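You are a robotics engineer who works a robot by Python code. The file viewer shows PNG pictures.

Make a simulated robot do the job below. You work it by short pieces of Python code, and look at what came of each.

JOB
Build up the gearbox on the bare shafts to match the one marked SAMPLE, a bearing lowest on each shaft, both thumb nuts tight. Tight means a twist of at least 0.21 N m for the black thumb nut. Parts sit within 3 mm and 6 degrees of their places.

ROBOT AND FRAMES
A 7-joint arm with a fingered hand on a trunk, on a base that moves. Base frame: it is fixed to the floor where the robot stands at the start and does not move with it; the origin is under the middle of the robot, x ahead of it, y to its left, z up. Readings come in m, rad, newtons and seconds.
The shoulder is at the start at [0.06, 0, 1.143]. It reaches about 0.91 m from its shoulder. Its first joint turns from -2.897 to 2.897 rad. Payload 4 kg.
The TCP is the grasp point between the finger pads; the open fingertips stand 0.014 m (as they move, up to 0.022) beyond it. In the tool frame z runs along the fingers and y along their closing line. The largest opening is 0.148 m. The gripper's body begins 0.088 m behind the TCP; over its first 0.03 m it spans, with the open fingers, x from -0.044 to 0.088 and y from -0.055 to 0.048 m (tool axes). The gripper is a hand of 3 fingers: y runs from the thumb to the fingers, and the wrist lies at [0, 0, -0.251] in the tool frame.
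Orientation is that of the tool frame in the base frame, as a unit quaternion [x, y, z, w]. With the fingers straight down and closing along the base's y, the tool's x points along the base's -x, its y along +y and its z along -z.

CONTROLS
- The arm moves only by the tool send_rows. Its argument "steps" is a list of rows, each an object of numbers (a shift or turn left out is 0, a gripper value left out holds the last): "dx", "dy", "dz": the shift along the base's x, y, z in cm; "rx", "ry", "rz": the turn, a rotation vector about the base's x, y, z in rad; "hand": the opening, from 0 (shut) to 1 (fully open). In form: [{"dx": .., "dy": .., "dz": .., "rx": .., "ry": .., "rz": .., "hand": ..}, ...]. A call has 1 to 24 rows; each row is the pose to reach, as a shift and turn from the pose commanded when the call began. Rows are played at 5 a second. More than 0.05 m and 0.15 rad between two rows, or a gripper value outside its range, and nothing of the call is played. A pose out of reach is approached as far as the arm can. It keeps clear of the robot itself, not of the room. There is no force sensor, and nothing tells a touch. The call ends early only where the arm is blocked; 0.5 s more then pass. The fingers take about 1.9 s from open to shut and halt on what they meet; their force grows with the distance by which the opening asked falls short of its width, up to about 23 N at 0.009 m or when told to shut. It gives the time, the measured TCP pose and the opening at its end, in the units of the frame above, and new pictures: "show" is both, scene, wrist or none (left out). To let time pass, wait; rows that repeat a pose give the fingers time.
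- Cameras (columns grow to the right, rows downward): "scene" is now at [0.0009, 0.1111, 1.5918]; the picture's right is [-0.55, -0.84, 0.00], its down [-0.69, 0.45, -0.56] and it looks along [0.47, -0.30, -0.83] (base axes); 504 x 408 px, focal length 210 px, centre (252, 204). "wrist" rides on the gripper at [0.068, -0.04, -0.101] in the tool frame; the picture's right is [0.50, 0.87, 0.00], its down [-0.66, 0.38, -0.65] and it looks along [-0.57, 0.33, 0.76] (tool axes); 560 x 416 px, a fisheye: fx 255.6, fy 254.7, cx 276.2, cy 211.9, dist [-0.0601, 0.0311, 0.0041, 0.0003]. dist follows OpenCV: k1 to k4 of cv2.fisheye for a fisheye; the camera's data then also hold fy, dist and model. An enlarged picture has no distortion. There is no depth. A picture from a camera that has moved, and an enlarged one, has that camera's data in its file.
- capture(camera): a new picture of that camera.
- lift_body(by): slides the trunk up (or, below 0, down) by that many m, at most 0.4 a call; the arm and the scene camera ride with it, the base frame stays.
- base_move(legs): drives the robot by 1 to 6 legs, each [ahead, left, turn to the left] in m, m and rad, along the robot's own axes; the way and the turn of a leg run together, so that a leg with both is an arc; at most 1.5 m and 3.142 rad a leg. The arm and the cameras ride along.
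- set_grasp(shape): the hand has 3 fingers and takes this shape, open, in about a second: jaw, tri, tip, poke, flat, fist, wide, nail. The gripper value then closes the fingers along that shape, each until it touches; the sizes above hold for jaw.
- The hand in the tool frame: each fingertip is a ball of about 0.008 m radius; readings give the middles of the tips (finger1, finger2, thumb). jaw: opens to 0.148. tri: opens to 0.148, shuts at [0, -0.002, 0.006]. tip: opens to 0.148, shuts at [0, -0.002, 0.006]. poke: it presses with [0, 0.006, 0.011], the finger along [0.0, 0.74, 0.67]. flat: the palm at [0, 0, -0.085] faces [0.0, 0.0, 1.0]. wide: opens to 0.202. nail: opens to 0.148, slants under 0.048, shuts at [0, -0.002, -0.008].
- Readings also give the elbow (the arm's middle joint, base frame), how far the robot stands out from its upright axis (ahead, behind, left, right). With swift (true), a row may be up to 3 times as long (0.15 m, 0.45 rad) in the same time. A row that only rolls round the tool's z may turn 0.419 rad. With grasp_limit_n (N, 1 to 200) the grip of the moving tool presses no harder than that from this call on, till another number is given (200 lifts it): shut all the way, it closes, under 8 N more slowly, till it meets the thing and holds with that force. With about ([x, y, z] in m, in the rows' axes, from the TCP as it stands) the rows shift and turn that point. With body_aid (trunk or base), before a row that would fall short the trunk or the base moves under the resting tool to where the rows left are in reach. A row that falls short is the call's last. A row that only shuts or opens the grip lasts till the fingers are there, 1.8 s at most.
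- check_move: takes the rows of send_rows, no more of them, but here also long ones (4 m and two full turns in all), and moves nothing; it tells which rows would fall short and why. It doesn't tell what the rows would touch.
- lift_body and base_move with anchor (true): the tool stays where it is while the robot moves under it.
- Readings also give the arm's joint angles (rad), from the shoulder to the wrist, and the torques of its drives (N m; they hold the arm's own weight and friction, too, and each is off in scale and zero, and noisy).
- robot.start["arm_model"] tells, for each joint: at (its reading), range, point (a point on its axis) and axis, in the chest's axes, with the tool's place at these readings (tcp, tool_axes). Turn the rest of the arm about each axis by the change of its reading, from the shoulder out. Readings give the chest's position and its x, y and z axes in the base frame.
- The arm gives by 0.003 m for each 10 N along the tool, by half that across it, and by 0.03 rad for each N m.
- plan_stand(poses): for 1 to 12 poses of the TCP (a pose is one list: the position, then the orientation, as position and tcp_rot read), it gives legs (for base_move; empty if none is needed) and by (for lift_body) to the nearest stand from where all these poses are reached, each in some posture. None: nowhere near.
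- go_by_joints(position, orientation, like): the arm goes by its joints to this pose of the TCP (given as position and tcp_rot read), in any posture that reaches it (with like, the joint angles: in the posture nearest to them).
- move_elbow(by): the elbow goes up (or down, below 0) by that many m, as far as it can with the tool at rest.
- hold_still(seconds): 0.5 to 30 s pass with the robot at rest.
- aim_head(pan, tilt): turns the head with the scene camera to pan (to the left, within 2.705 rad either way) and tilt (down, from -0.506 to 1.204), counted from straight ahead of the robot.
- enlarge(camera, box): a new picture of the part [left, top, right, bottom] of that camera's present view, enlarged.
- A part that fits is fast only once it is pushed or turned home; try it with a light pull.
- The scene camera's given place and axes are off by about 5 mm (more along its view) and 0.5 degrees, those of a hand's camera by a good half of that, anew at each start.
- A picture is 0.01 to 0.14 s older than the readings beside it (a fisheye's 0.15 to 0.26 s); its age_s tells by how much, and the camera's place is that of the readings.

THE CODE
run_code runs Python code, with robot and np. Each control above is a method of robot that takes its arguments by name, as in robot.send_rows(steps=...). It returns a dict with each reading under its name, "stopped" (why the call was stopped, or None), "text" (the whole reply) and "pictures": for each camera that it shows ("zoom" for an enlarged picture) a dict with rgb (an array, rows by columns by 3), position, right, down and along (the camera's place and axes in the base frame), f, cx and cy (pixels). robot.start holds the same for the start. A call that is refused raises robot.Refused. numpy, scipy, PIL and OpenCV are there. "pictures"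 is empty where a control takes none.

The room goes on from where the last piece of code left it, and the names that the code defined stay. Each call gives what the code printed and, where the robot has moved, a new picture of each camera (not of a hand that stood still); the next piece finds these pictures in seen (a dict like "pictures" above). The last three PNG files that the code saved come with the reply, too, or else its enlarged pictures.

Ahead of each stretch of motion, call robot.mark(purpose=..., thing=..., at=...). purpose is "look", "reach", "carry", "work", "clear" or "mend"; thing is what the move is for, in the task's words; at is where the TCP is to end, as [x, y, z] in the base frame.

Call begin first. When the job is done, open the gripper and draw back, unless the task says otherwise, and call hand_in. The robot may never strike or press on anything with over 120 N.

Request:
begin()

```text
The code runs in /workdir/runs/start0.
t: 0.0
position: [0.1543, -0.2818, 1.2813]
tcp_rot: [0.0, 1.0, 0.0, 0.0]
gripper_width: 0.1479
shape: jaw
fingertips: [[0.071, 0.0412, 0.0065], [-0.0712, 0.0411, 0.0056], [0.0, -0.0821, 0.0062]]
joint angles: [0.424, -0.241, -0.646, 1.702, -0.145, 1.632, -2.635]
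joint torques: [0.39, -2.76, 1.35, -7.58, -0.08, -0.1, 0.05]
elbow: [0.0039, -0.0006, 1.4746]
trunk travel left (down, up): [-0.578, 0.012]
robot x, y, heading: [0.0038, -0.0013, 0.003]
stands out: [0.261, 0.285, 0.296, 0.372]
chest position: [-0.0002, 0.0013, 1.1417]
chest axes: [[1.0, 0.0, 0.0001], [0.0, 1.0, 0.0], [-0.0001, 0.0, 1.0]]
head pan, tilt: [-0.579, 0.979]
at 0 s; pictures: scene, wrist
```

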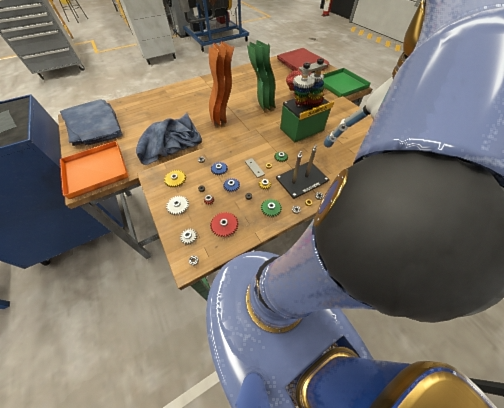

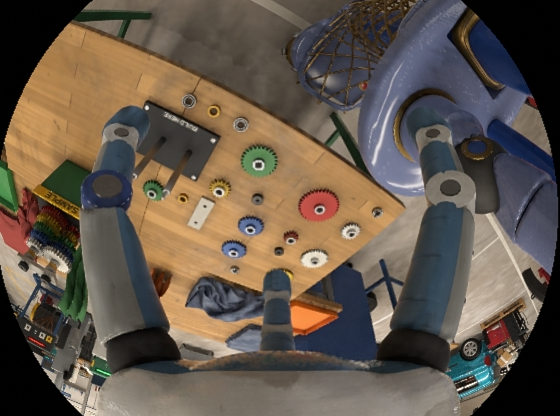

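```python
import pprint
from PIL import Image
s=robot.start
for k,v in s.items():
    if k not in('pictures','text'): print(k,v)
for c,p in s['pictures'].items():
    print(c,{k:(v if k!='rgb' else v.shape) for k,v in p.items()})
def save(p,name,scale=1):
    im=Image.fromarray(np.asarray(p['rgb']).astype(np.uint8))
    if scale!=1: im=im.resize((int(im.width*scale),int(im.height*scale)),Image.LANCZOS)
    im.save(name)
Z={}
def zoom(cam,box,name):
    r=robot.enlarge(camera=cam,box=box)
    p=r['pictures']['zoom']; Z[name]=p; save(p,name+'.png'); return p
p=zoom('scene',[270,50,350,145],'sample0')
print({k:(v if k!='rgb' else v.shape) for k,v in p.items()})
p=zoom('scene',[150,140,260,275],'left0')
p=zoom('scene',[240,135,345,225],'right0')
```

```text
stopped None
t 0.0
position [0.1543, -0.2818, 1.2813]
tcp_rot [0.0, 1.0, 0.0, 0.0]
gripper_width 0.1479
shape jaw
fingertips [[0.071, 0.0412, 0.0065], [-0.0712, 0.0411, 0.0056], [0.0, -0.0821, 0.0062]]
joint angles [0.424, -0.241, -0.646, 1.702, -0.145, 1.632, -2.635]
joint torques [0.39, -2.76, 1.35, -7.58, -0.08, -0.1, 0.05]
elbow [0.0039, -0.0006, 1.4746]
trunk travel left (down, up) [-0.578, 0.012]
robot x, y, heading [0.0038, -0.0013, 0.003]
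stands out [0.261, 0.285, 0.296, 0.372]
chest position [-0.0002, 0.0013, 1.1417]
chest axes [[1.0, 0.0, 0.0001], [0.0, 1.0, 0.0], [-0.0001, 0.0, 1.0]]
head pan, tilt [-0.579, 0.979]
arm_model {'at': [0.42499, -0.24086, -0.6449, 1.70187, -0.14416, 1.63276, -2.63562], 'range': [[-2.86234, 2.86234], [-1.46608, 2.05949], [-2.56563, 2.56563], [0.03491, 2.56563], [-2.86234, 2.86234], [-2.00713, 2.00713], [-3.00197, 3.00197]], 'point': [[0.06, 0.0, -0.1617], [0.0601, 0.0, 0.0002], [0.0381, 0.0099, 0.0983], [0.0037, 0.0014, 0.334], [0.0481, -0.0895, 0.3765], [0.1544, -0.2815, 0.3901], [0.1544, -0.2815, 0.3201]], 'axis': [[-0.0001, 0.0, -1.0], [0.4123, 0.911, 0.0], [-0.2173, 0.0983, 0.9711], [0.8614, 0.4873, 0.1434], [0.4836, -0.8731, 0.062], [0.8747, 0.4846, 0.0001], [0.0001, -0.0001, -1.0]], 'slides': [False, False, False, False, False, False, False], 'tcp': [0.1544, -0.2816, 0.1395], 'tool_axes': [[-1.0, 0.0, -0.0001], [0.0, 1.0, -0.0001], [0.0001, -0.0001, -1.0]]}
scene {'position': array([9.0000e-04, 1.1110e-01, 1.5918e+00]), 'right': array([-0.5471, -0.8371,  0.    ]), 'down': array([-0.6949,  0.4542, -0.5574]), 'along': array([ 0.4666, -0.305 , -0.8302]), 'f': 209.7, 'cx': 252.0, 'cy': 204.0, 'age_s': 0.056, 'rgb': (408, 504, 3)}
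wrist {'position': array([ 0.0871, -0.321 ,  1.3827]), 'right': array([-0.5009,  0.8655, -0.    ]), 'down': array([0.6546, 0.3788, 0.6543]), 'along': array([ 0.5663,  0.3277, -0.7563]), 'f': 255.6, 'cx': 276.2, 'cy': 211.9, 'fy': 254.7, 'dist': array([-0.0601,  0.0311,  0.0041,  0.0003]), 'model': 'fisheye', 'age_s': 0.206, 'rgb': (416, 560, 3)}
{'position': array([9.0000e-04, 1.1110e-01, 1.5918e+00]), 'right': array([-0.5471, -0.8371,  0.    ]), 'down': array([-0.6949,  0.4542, -0.5574]), 'along': array([ 0.4666, -0.305 , -0.8302]), 'f': 900.7, 'cx': 2.9, 'cy': 661.4, 'age_s': 0.056, 'rgb': (408, 504, 3)}
at 0 s; pictures: sample0.png, left0.png, right0.png
```

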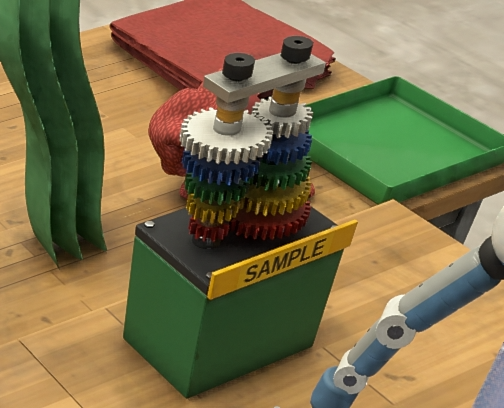

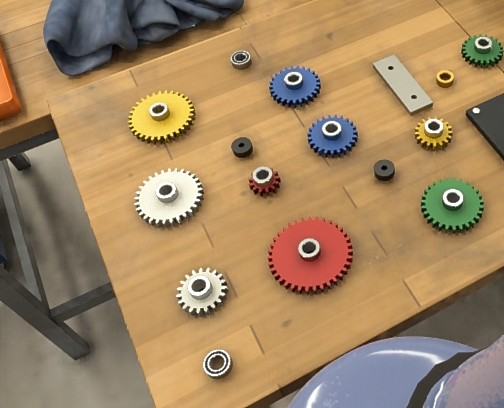

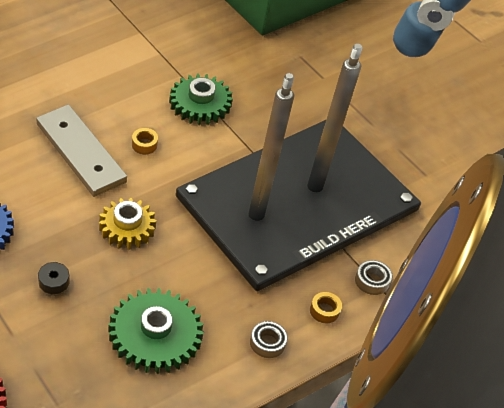

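```python
p=zoom('scene',[282,58,336,112],'sample1'); save(p,'sample1.png',2)
p=zoom('scene',[288,88,328,120],'sample2'); save(p,'sample2.png',2)
p=zoom('wrist',[10,170,110,280],'sample3'); save(p,'sample3.png',2)
```

```text
at 0 s; pictures: sample1.png, sample2.png, sample3.png
```

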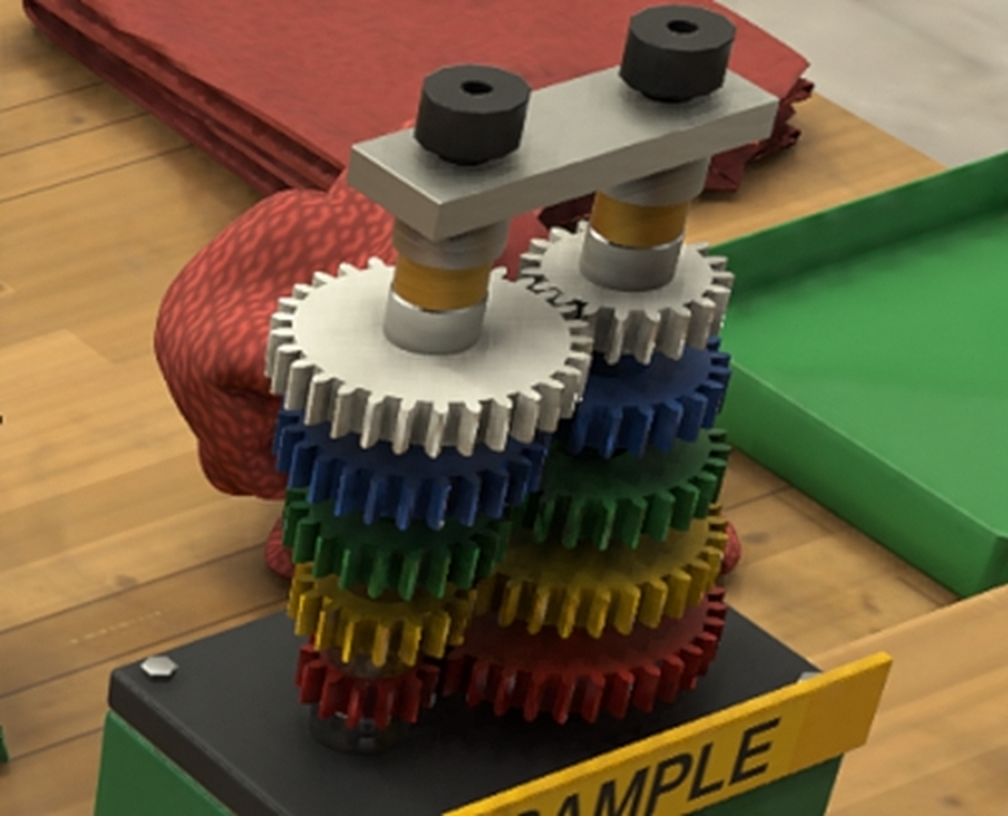

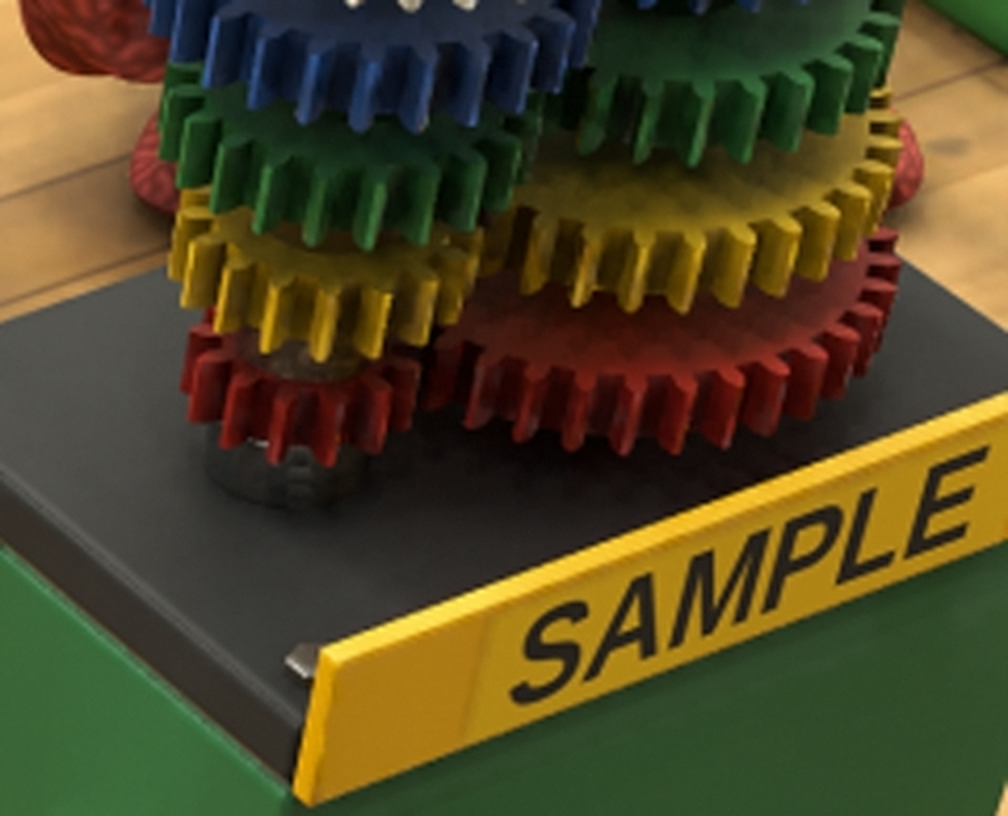

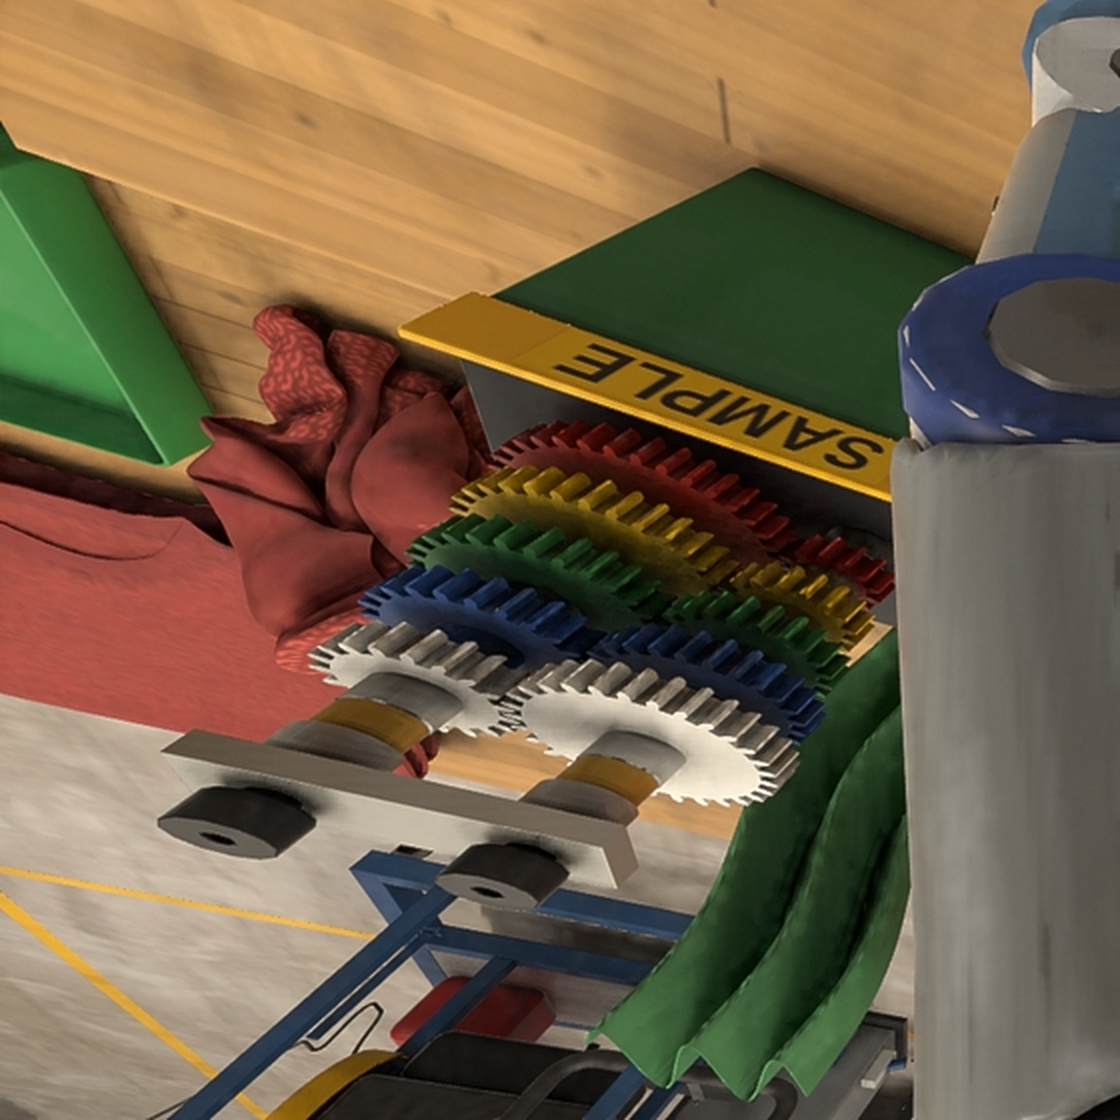

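```python
def meta(p): return {k:(v if k!='rgb' else v.shape) for k,v in p.items()}
print(meta(Z['sample3']))
p=zoom('wrist',[125,85,255,215],'w1'); save(p,'w1.png',2); print(meta(p))
p=zoom('wrist',[200,135,330,285],'w2'); save(p,'w2.png',2); print(meta(p))
p=zoom('wrist',[270,175,400,295],'w3'); save(p,'w3.png',2); print(meta(p))
```

```text
{'position': array([ 0.0871, -0.321 ,  1.3827]), 'right': array([-0.5009,  0.8655, -0.    ]), 'down': array([0.6546, 0.3788, 0.6543]), 'along': array([ 0.5663,  0.3277, -0.7563]), 'f': 506.9, 'cx': 956.8, 'cy': 230.4, 'age_s': 0.206, 'rgb': (560, 560, 3)}
{'position': array([ 0.0871, -0.321 ,  1.3827]), 'right': array([-0.5009,  0.8655, -0.    ]), 'down': array([0.6546, 0.3788, 0.6543]), 'along': array([ 0.5663,  0.3277, -0.7563]), 'f': 807.7, 'cx': 626.9, 'cy': 538.2, 'age_s': 0.206, 'rgb': (560, 560, 3)}
{'position': array([ 0.0871, -0.321 ,  1.3827]), 'right': array([-0.5009,  0.8655, -0.    ]), 'down': array([0.6546, 0.3788, 0.6543]), 'along': array([ 0.5663,  0.3277, -0.7563]), 'f': 884.6, 'cx': 323.6, 'cy': 287.6, 'age_s': 0.206, 'rgb': (560, 560, 3)}
{'position': array([ 0.0871, -0.321 ,  1.3827]), 'right': array([-0.5009,  0.8655, -0.    ]), 'down': array([0.6546, 0.3788, 0.6543]), 'along': array([ 0.5663,  0.3277, -0.7563]), 'f': 956.2, 'cx': 24.0, 'cy': 176.6, 'age_s': 0.206, 'rgb': (560, 560, 3)}
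at 0 s; pictures: w1.png, w2.png, w3.png
```

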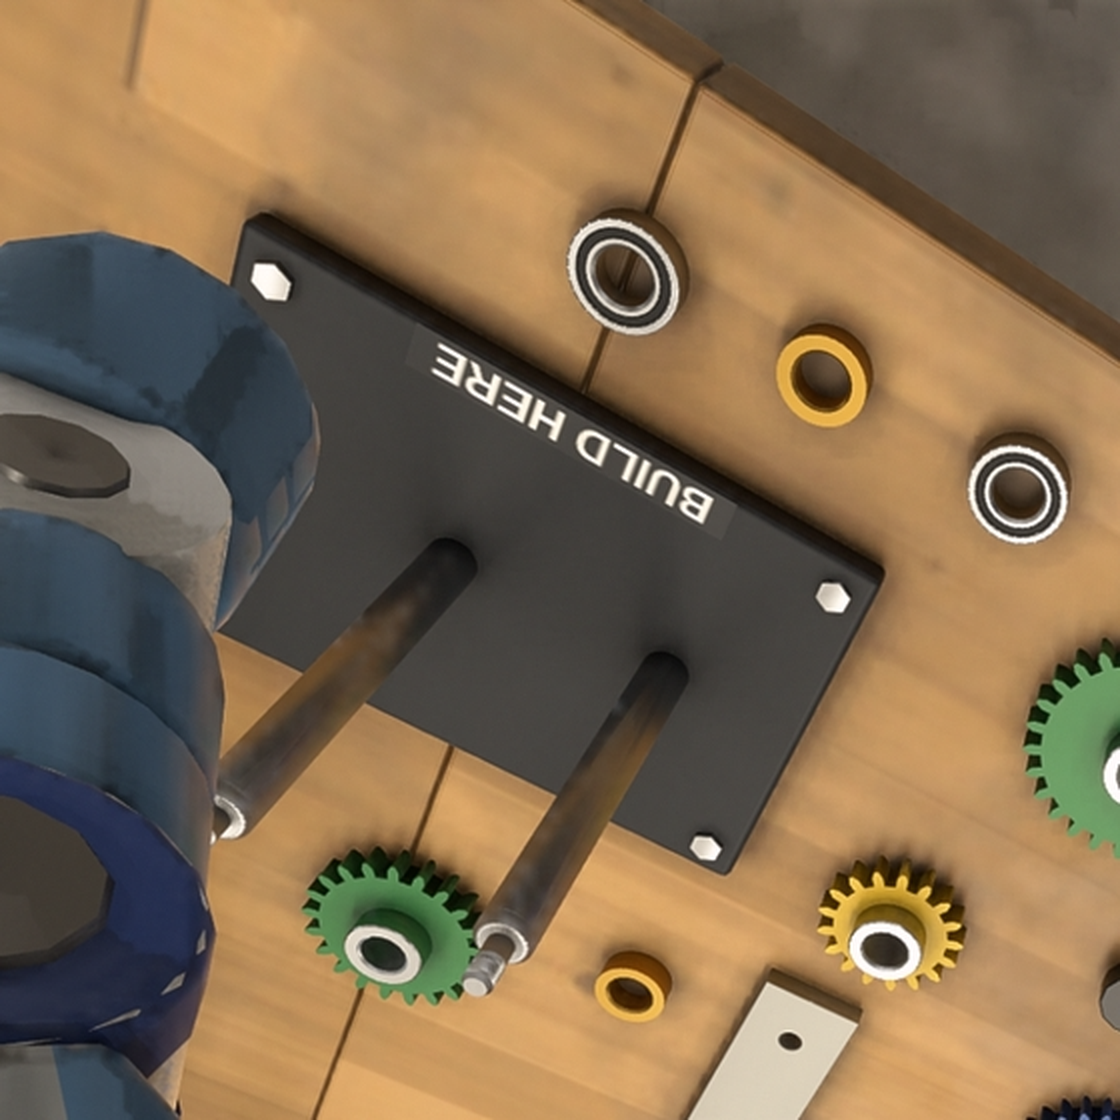

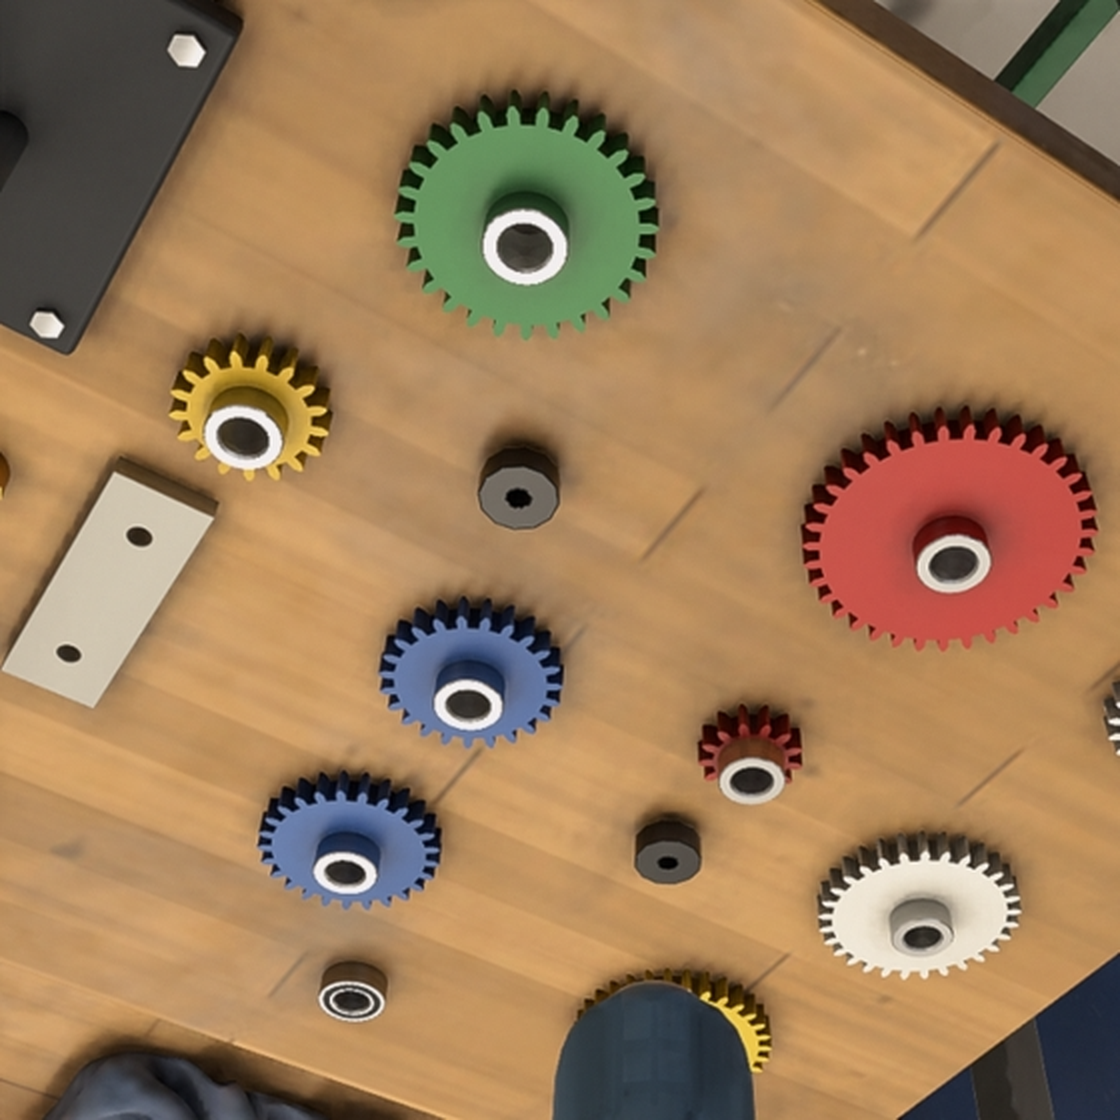

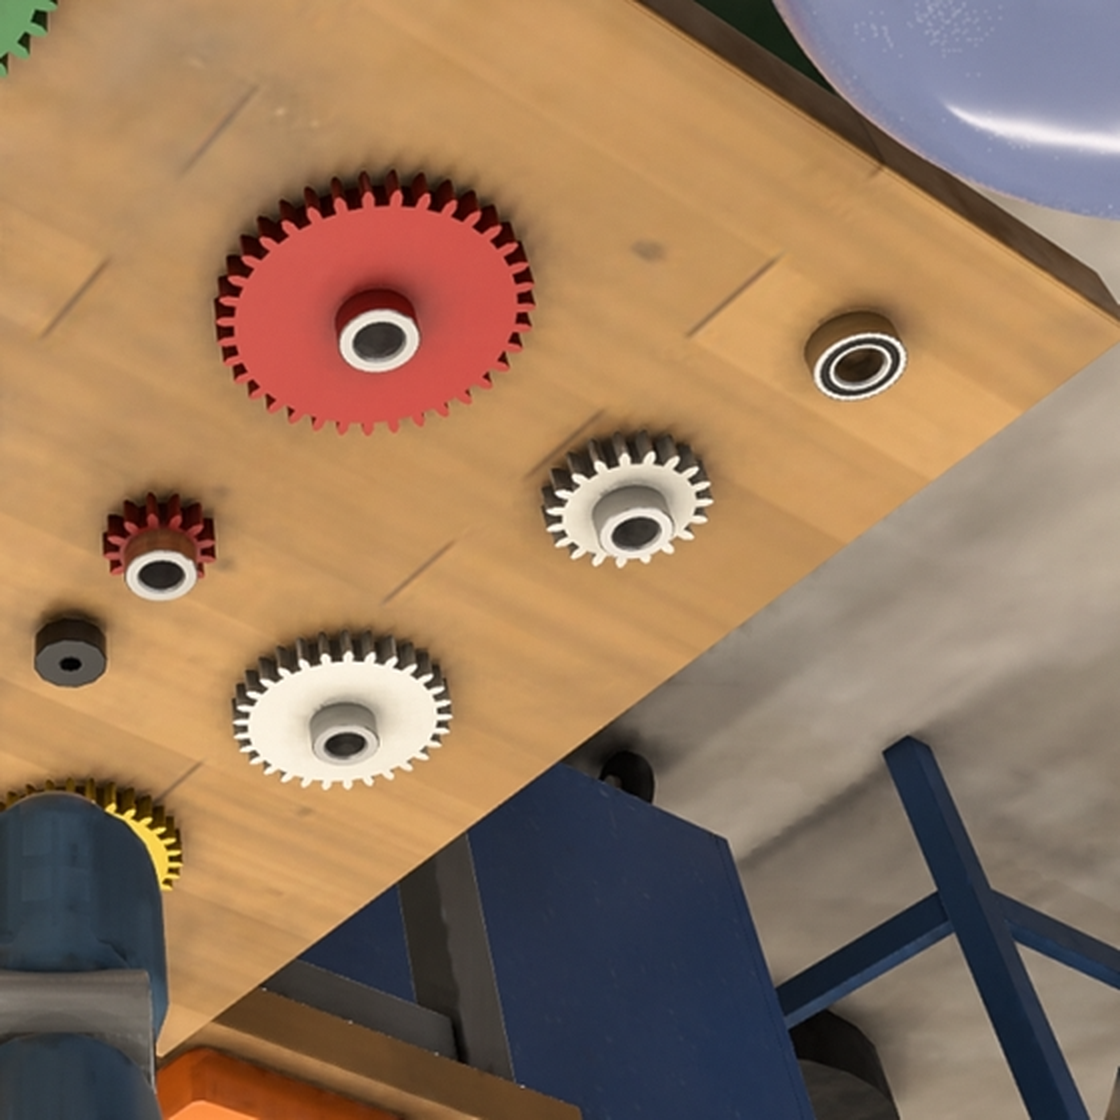

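```python
def ray(p,u,v):
    d=np.array(p['along'])+(u-p['cx'])/p['f']*np.array(p['right'])+(v-p['cy'])/p['f']*np.array(p['down'])
    return np.array(p['position']),d/np.linalg.norm(d)
def tri(rs):
    A=np.zeros((3,3));b=np.zeros(3)
    for o,d in rs:
        M=np.eye(3)-np.outer(d,d);A+=M;b+=M@o
    x=np.linalg.solve(A,b)
    return x,[np.linalg.norm(np.cross(x-o,d)) for o,d in rs]
def onz(p,u,v,z):
    o,d=ray(p,u,v); return o+d*(z-o[2])/d[2]
def proj(p,X):
    d=np.array(X)-p['position']; z=d@p['along']
    return np.stack([p['cx']+p['f']*(d@p['right'])/z,p['cy']+p['f']*(d@p['down'])/z],-1)
C={'b1':('right0',373,274,'w1',623,275),'s1':('right0',326,305,'w1',823,380),'b2':('right0',269,337,'w1',1018,494),
'gs':('right0',202,87,'w1',382,954),'s2':('right0',145,138,'w1',632,991),'ys':('right0',128,211,'w1',886,949),
'bolt1':('right0',406,198,'w1',270,281),'bolt2':('right0',261,269,'w1',833,597),'bolt3':('right0',191,188,'w1',705,847),
'Ltop':('right0',288,76,'w1',477,985),'Lsh':('right0',285,93,'w1',502,937),'Lbase':('right0',257,213,'w1',664,675),'Rbase':('right0',316,185,'w1',449,565),
'gl':('right0',156,318,'w2',525,246),'n1':('right0',53,274,'w2',518,497),'ph1':('right0',98,168,'w2',139,537),'ph2':('right0',63,124,'w2',68,653),
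'bs':('left0',331,127,'w2',468,705),'bl':('left0',293,78,'w2',345,873),'b3':('left0',240,57,'w2',352,1000),'rs':('left0',262,174,'w2',751,780),'n2':('left0',242,145,'w2',668,862),
'rl':('left0',308,247,'w3',378,340),'wl':('left0',166,191,'w3',345,743),'ws':('left0',199,284,'w3',636,533),'b4':('left0',217,362,'w3',860,367)}
P0={}
for k,(a,u,v,b,u2,v2) in C.items():
    x,e=tri([ray(Z[a],u,v),ray(Z[b],u2/2,v2/2)]); P0[k]=x
    print(k,x.round(4),np.round(e,4))
```

```text
b1 [ 0.2875 -0.4133  0.8776] [0.0036 0.0036]
s1 [ 0.2857 -0.3531  0.8778] [0.0042 0.0042]
b2 [ 0.2881 -0.288   0.8767] [0.0044 0.0044]
gs [ 0.5595 -0.4216  0.8944] [0.0033 0.0033]
s2 [ 0.5427 -0.3365  0.8806] [0.0033 0.0033]
ys [ 0.4653 -0.2595  0.8915] [0.0033 0.0033]
bolt1 [ 0.3341 -0.4969  0.8882] [0.0042 0.0042]
bolt2 [ 0.3462 -0.3261  0.8842] [0.0039 0.0039]
bolt3 [ 0.4603 -0.3322  0.8845] [0.0035 0.0035]
Ltop [ 0.4024 -0.3657  1.0548] [0.0023 0.0023]
Lsh [ 0.4015 -0.3664  1.036 ] [0.0019 0.0019]
Lbase [ 0.3993 -0.3649  0.8865] [0.0039 0.0039]
Rbase [ 0.3939 -0.4344  0.8893] [0.0041 0.0041]
gl [ 0.3526 -0.2101  0.8889] [0.0034 0.0034]
n1 [ 0.4488 -0.163   0.8813] [0.0039 0.0039]
ph1 [ 0.5373 -0.2741  0.8785] [0.004 0.004]
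ph2 [ 0.608  -0.2781  0.8785] [0.0037 0.0037]
bs [ 0.5448 -0.1351  0.8904] [0.0034 0.0034]
bl [ 0.6612 -0.1356  0.8906] [0.0042 0.0042]
b3 [ 0.7585 -0.0909  0.8791] [0.0042 0.0042]
rs [ 0.5267 -0.0151  0.8883] [0.0042 0.0042]
n2 [ 0.5924 -0.0153  0.8832] [0.0047 0.0047]
rl [ 0.3926 -0.0125  0.8866] [0.0038 0.0038]
wl [0.5737 0.1054 0.8879] [0.0053 0.0053]
ws [0.4187 0.1243 0.8896] [0.0039 0.0039]
b4 [0.3234 0.1473 0.8768] [0.0045 0.0045]
at 0 s; pictures: none, as the robot has not moved
```

```python
p=zoom('scene',[290,141,326,170],'a1'); save(p,'a1.png',2)
p=zoom('wrist',[175,88,255,138],'a2'); save(p,'a2.png',2)
p=zoom('wrist',[135,150,200,210],'a3'); save(p,'a3.png',2)
q=[0,1,0,0]
print(robot.plan_stand(poses=[[0.7585,-0.09,0.882]+q,[0.2875,-0.4133,0.882]+q,[0.395,-0.435,1.09]+q,[0.3234,0.1473,0.882]+q])['text'])
```

```text
legs: [[0.15, -0.15, 0.0]]
by: 0.0
at 0 s; pictures: scene, wrist, a1.png, a2.png, a3.png
```

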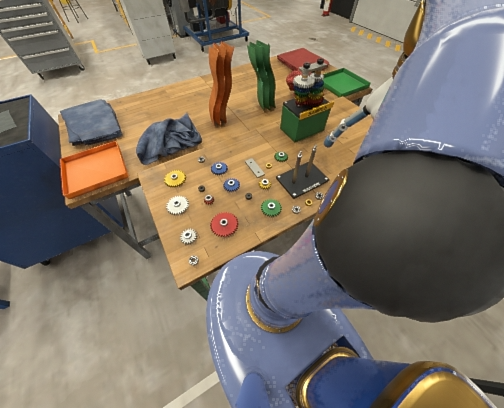

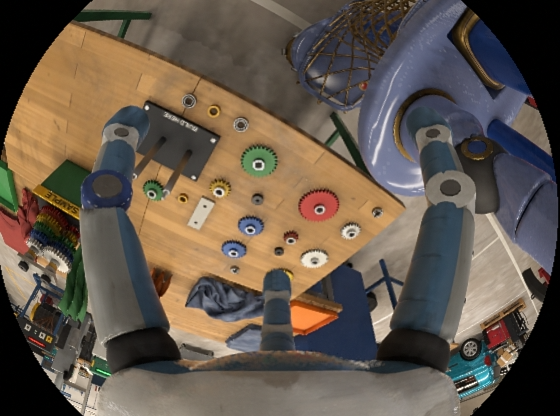

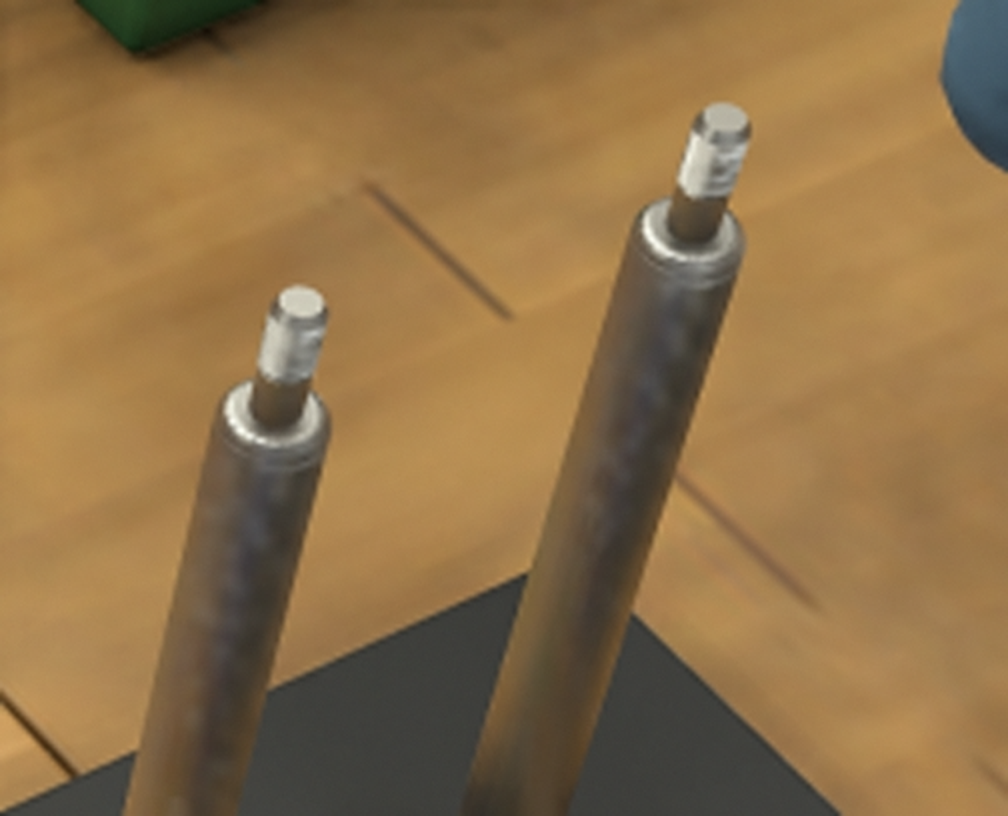

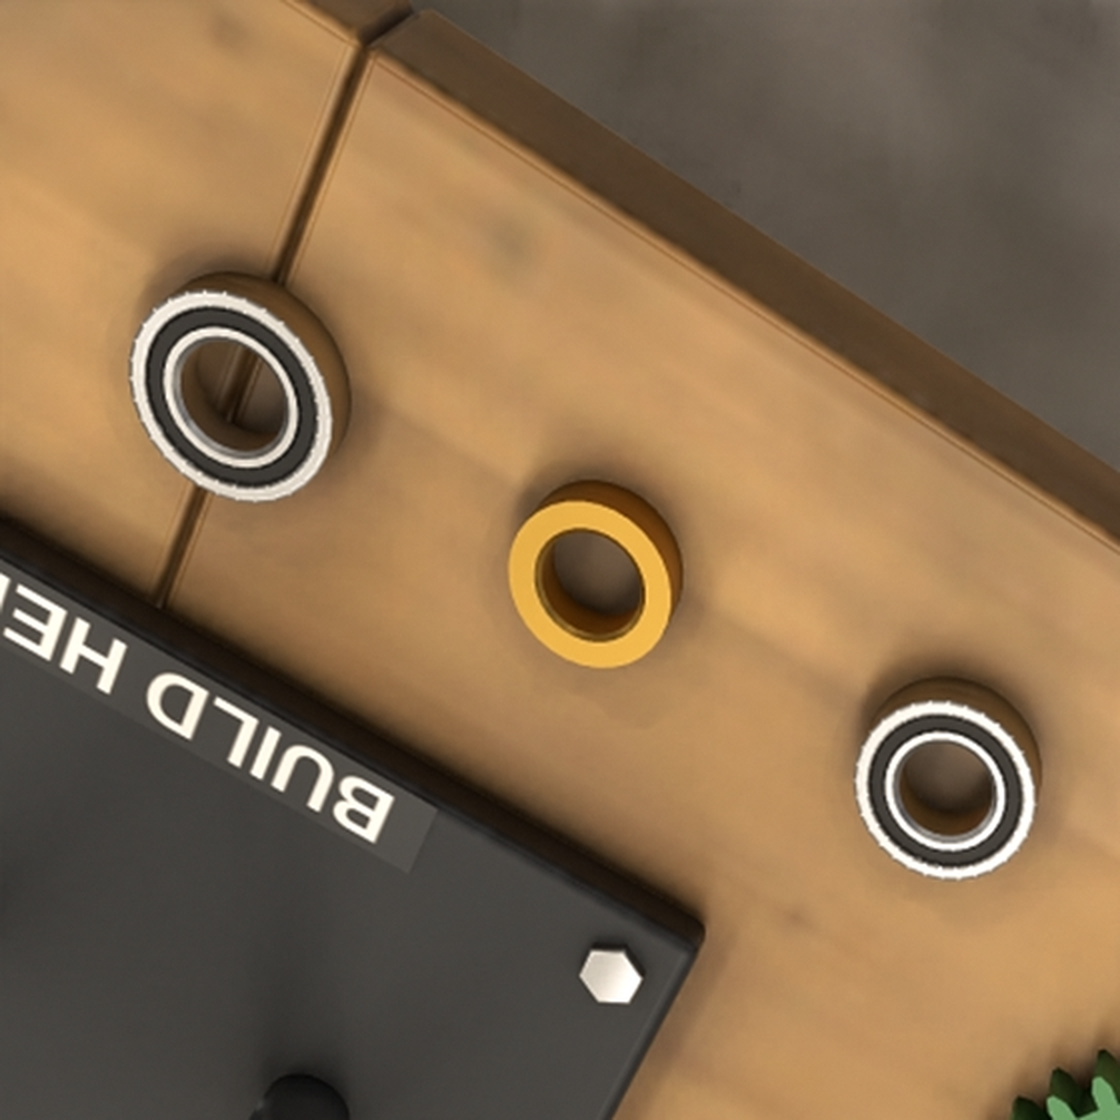

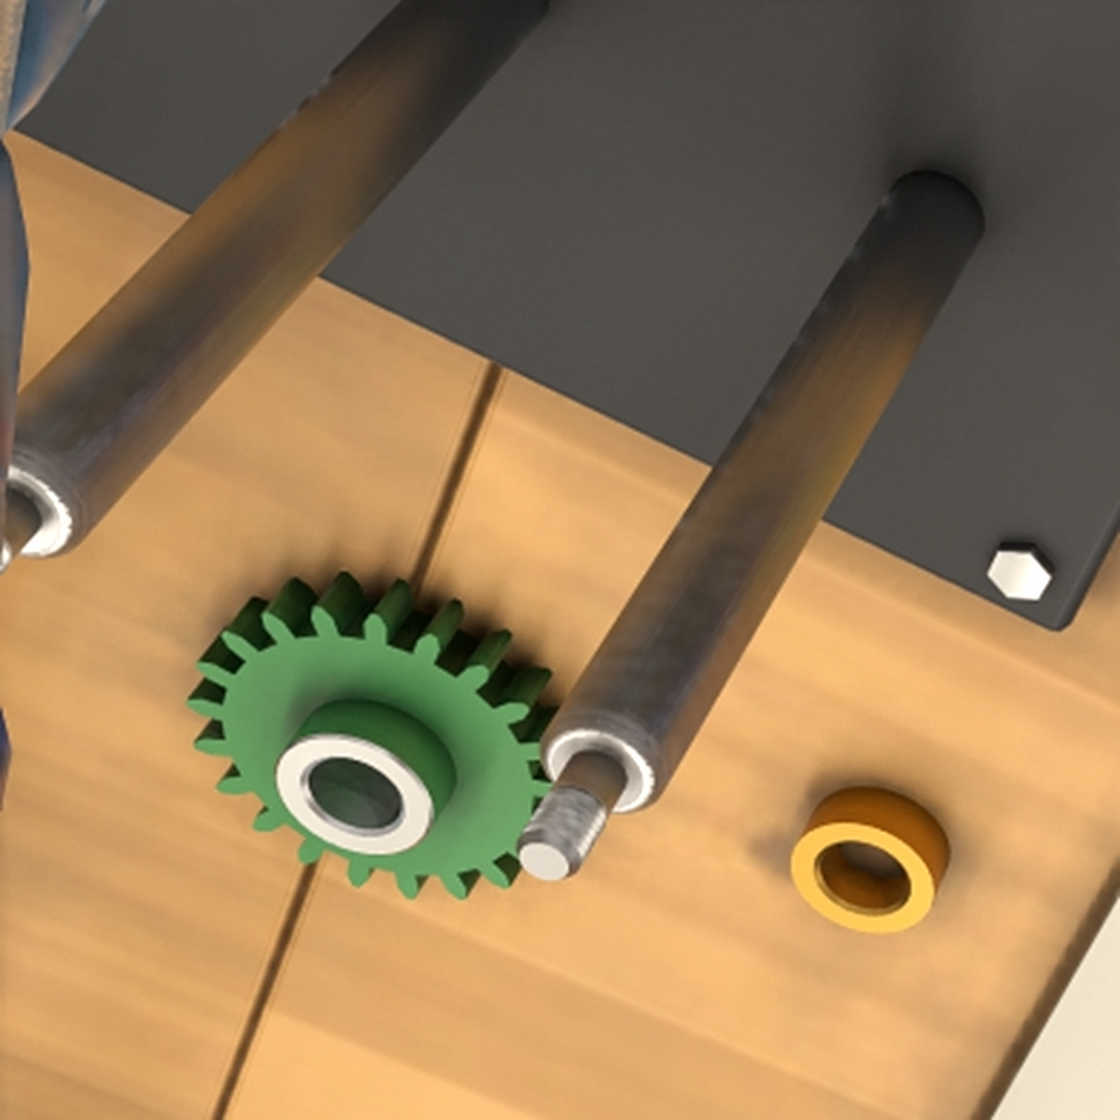

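```python
p=zoom('wrist',[230,0,450,220],'a1'); save(p,'a1.png',2)
p=zoom('wrist',[40,0,240,130],'a2'); save(p,'a2.png',2)
p=zoom('scene',[140,200,340,408],'a3'); save(p,'a3.png',2)
for uv in [(372,48),(1119,320)]:
    print(onz(Z['w3'],uv[0]/2,uv[1]/2,0.868))
print(onz(Z['w1'],705/2,83/2,0.868))
print('yl',onz(Z['left0'],158,108,0.889))
```

```text
[ 0.31252324 -0.07350427  0.868     ]
[0.27109128 0.21929245 0.868     ]
[ 0.23543348 -0.40952451  0.868     ]
yl [0.7119418  0.06037445 0.889     ]
at 0 s; pictures: a1.png, a2.png, a3.png
```

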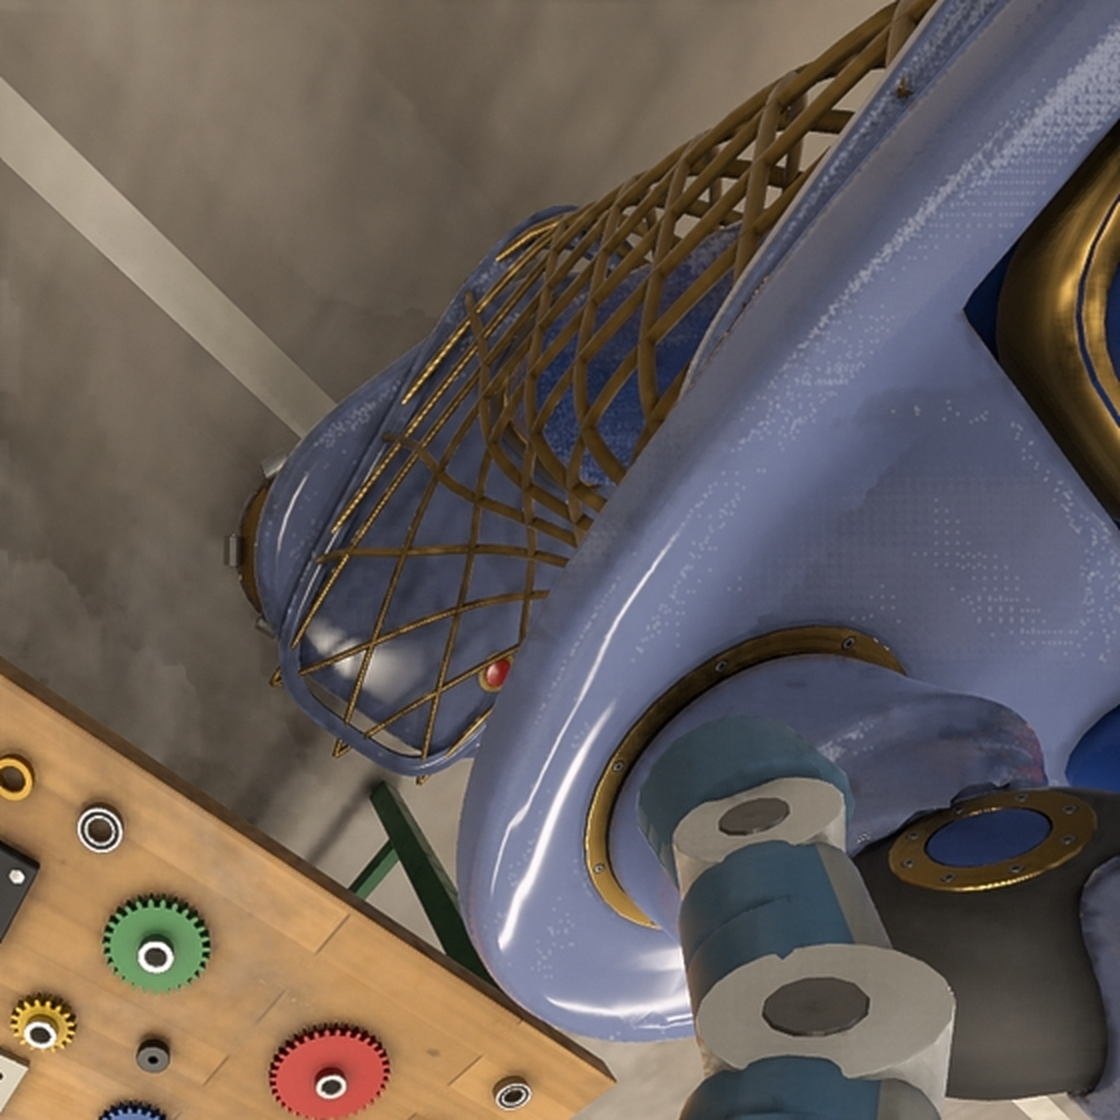

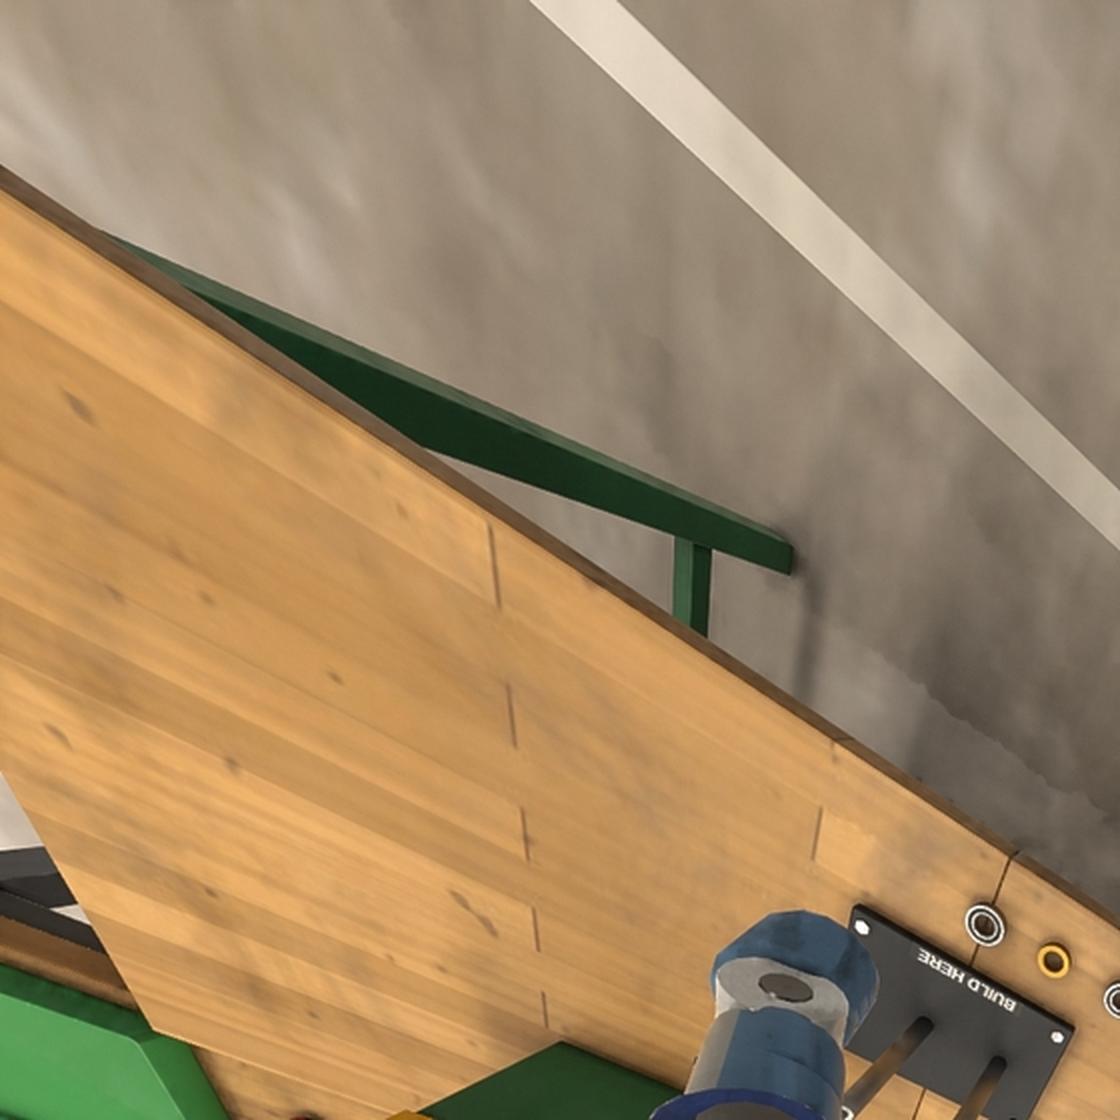

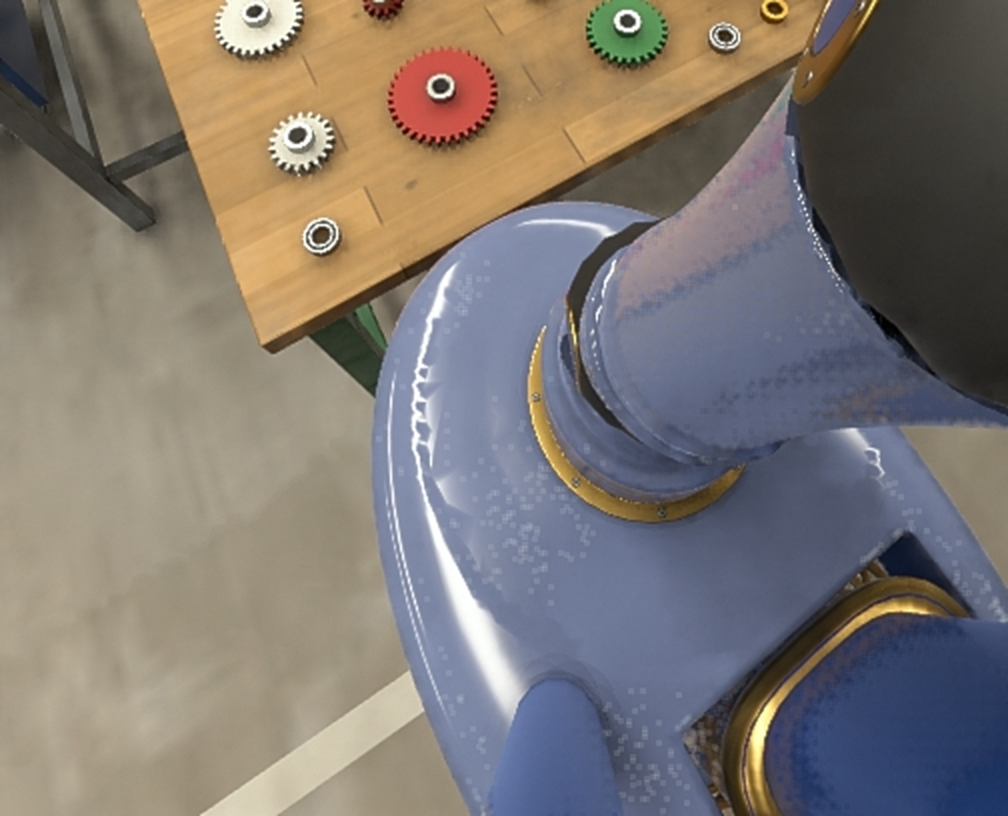

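```python
from scipy.spatial.transform import Rotation as Ro
P0['yl']=np.array([0.712,0.058,0.889])
cur=np.array(robot.start['position'])
for k in ['b1','b2','s1','b3','b4','yl','bl','wl','ws','rl','gs','Ltop']:
    t=P0[k].copy(); t[2]=0.885 if k!='Ltop' else 1.09
    d=(t-cur)*100
    r=robot.check_move(steps=[dict(dx=d[0]*0.8,dy=d[1]*0.3,dz=-15,rz=-0.3),dict(dx=d[0],dy=d[1],dz=d[2]+5,rz=-0.6),dict(dx=d[0],dy=d[1],dz=d[2],rz=-0.6)])
    print(k,r['text'].replace('\n',' | '))
```

```text
b1 every row is in reach | fingertips at the last pose, as now bent (base frame): [[0.252, -0.339, 0.88], [0.369, -0.419, 0.88], [0.241, -0.481, 0.88]]
b2 every row is in reach | fingertips at the last pose, as now bent (base frame): [[0.253, -0.214, 0.88], [0.37, -0.294, 0.88], [0.242, -0.355, 0.88]]
s1 every row is in reach | fingertips at the last pose, as now bent (base frame): [[0.25, -0.279, 0.88], [0.368, -0.359, 0.88], [0.239, -0.421, 0.88]]
b3 would fall short: row 2, 3 (row 2: the arm is stretched; short by 0.177 m and 0.209 rad; no clear posture reaches the last pose from here; it does with the base 0.1 m ahead and 0.0 to the left; it does with the tool turned by [0.105, -0.506, 0.0] rad about the base axes; with body_aid the robot looks for a place from which the rows are in reach) | fingertips at the last pose, as now bent (base frame): [[0.723, -0.017, 0.88], [0.84, -0.097, 0.88], [0.712, -0.158, 0.88]]
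b4 every row is in reach | fingertips at the last pose, as now bent (base frame): [[0.288, 0.222, 0.88], [0.405, 0.141, 0.88], [0.277, 0.08, 0.88]]
yl every row is in reach | fingertips at the last pose, as now bent (base frame): [[0.677, 0.132, 0.88], [0.794, 0.052, 0.88], [0.666, -0.009, 0.88]]
bl every row is in reach | fingertips at the last pose, as now bent (base frame): [[0.626, -0.061, 0.88], [0.743, -0.142, 0.88], [0.615, -0.203, 0.88]]
wl every row is in reach | fingertips at the last pose, as now bent (base frame): [[0.538, 0.18, 0.88], [0.656, 0.099, 0.88], [0.527, 0.038, 0.88]]
ws every row is in reach | fingertips at the last pose, as now bent (base frame): [[0.383, 0.199, 0.88], [0.501, 0.118, 0.88], [0.372, 0.057, 0.88]]
rl every row is in reach | fingertips at the last pose, as now bent (base frame): [[0.357, 0.062, 0.88], [0.474, -0.018, 0.88], [0.346, -0.08, 0.88]]
gs every row is in reach | fingertips at the last pose, as now bent (base frame): [[0.524, -0.347, 0.88], [0.641, -0.428, 0.88], [0.513, -0.489, 0.88]]
Ltop every row is in reach | fingertips at the last pose, as now bent (base frame): [[0.367, -0.291, 1.085], [0.484, -0.372, 1.085], [0.356, -0.433, 1.085]]
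at 0 s; pictures: scene, wrist
```

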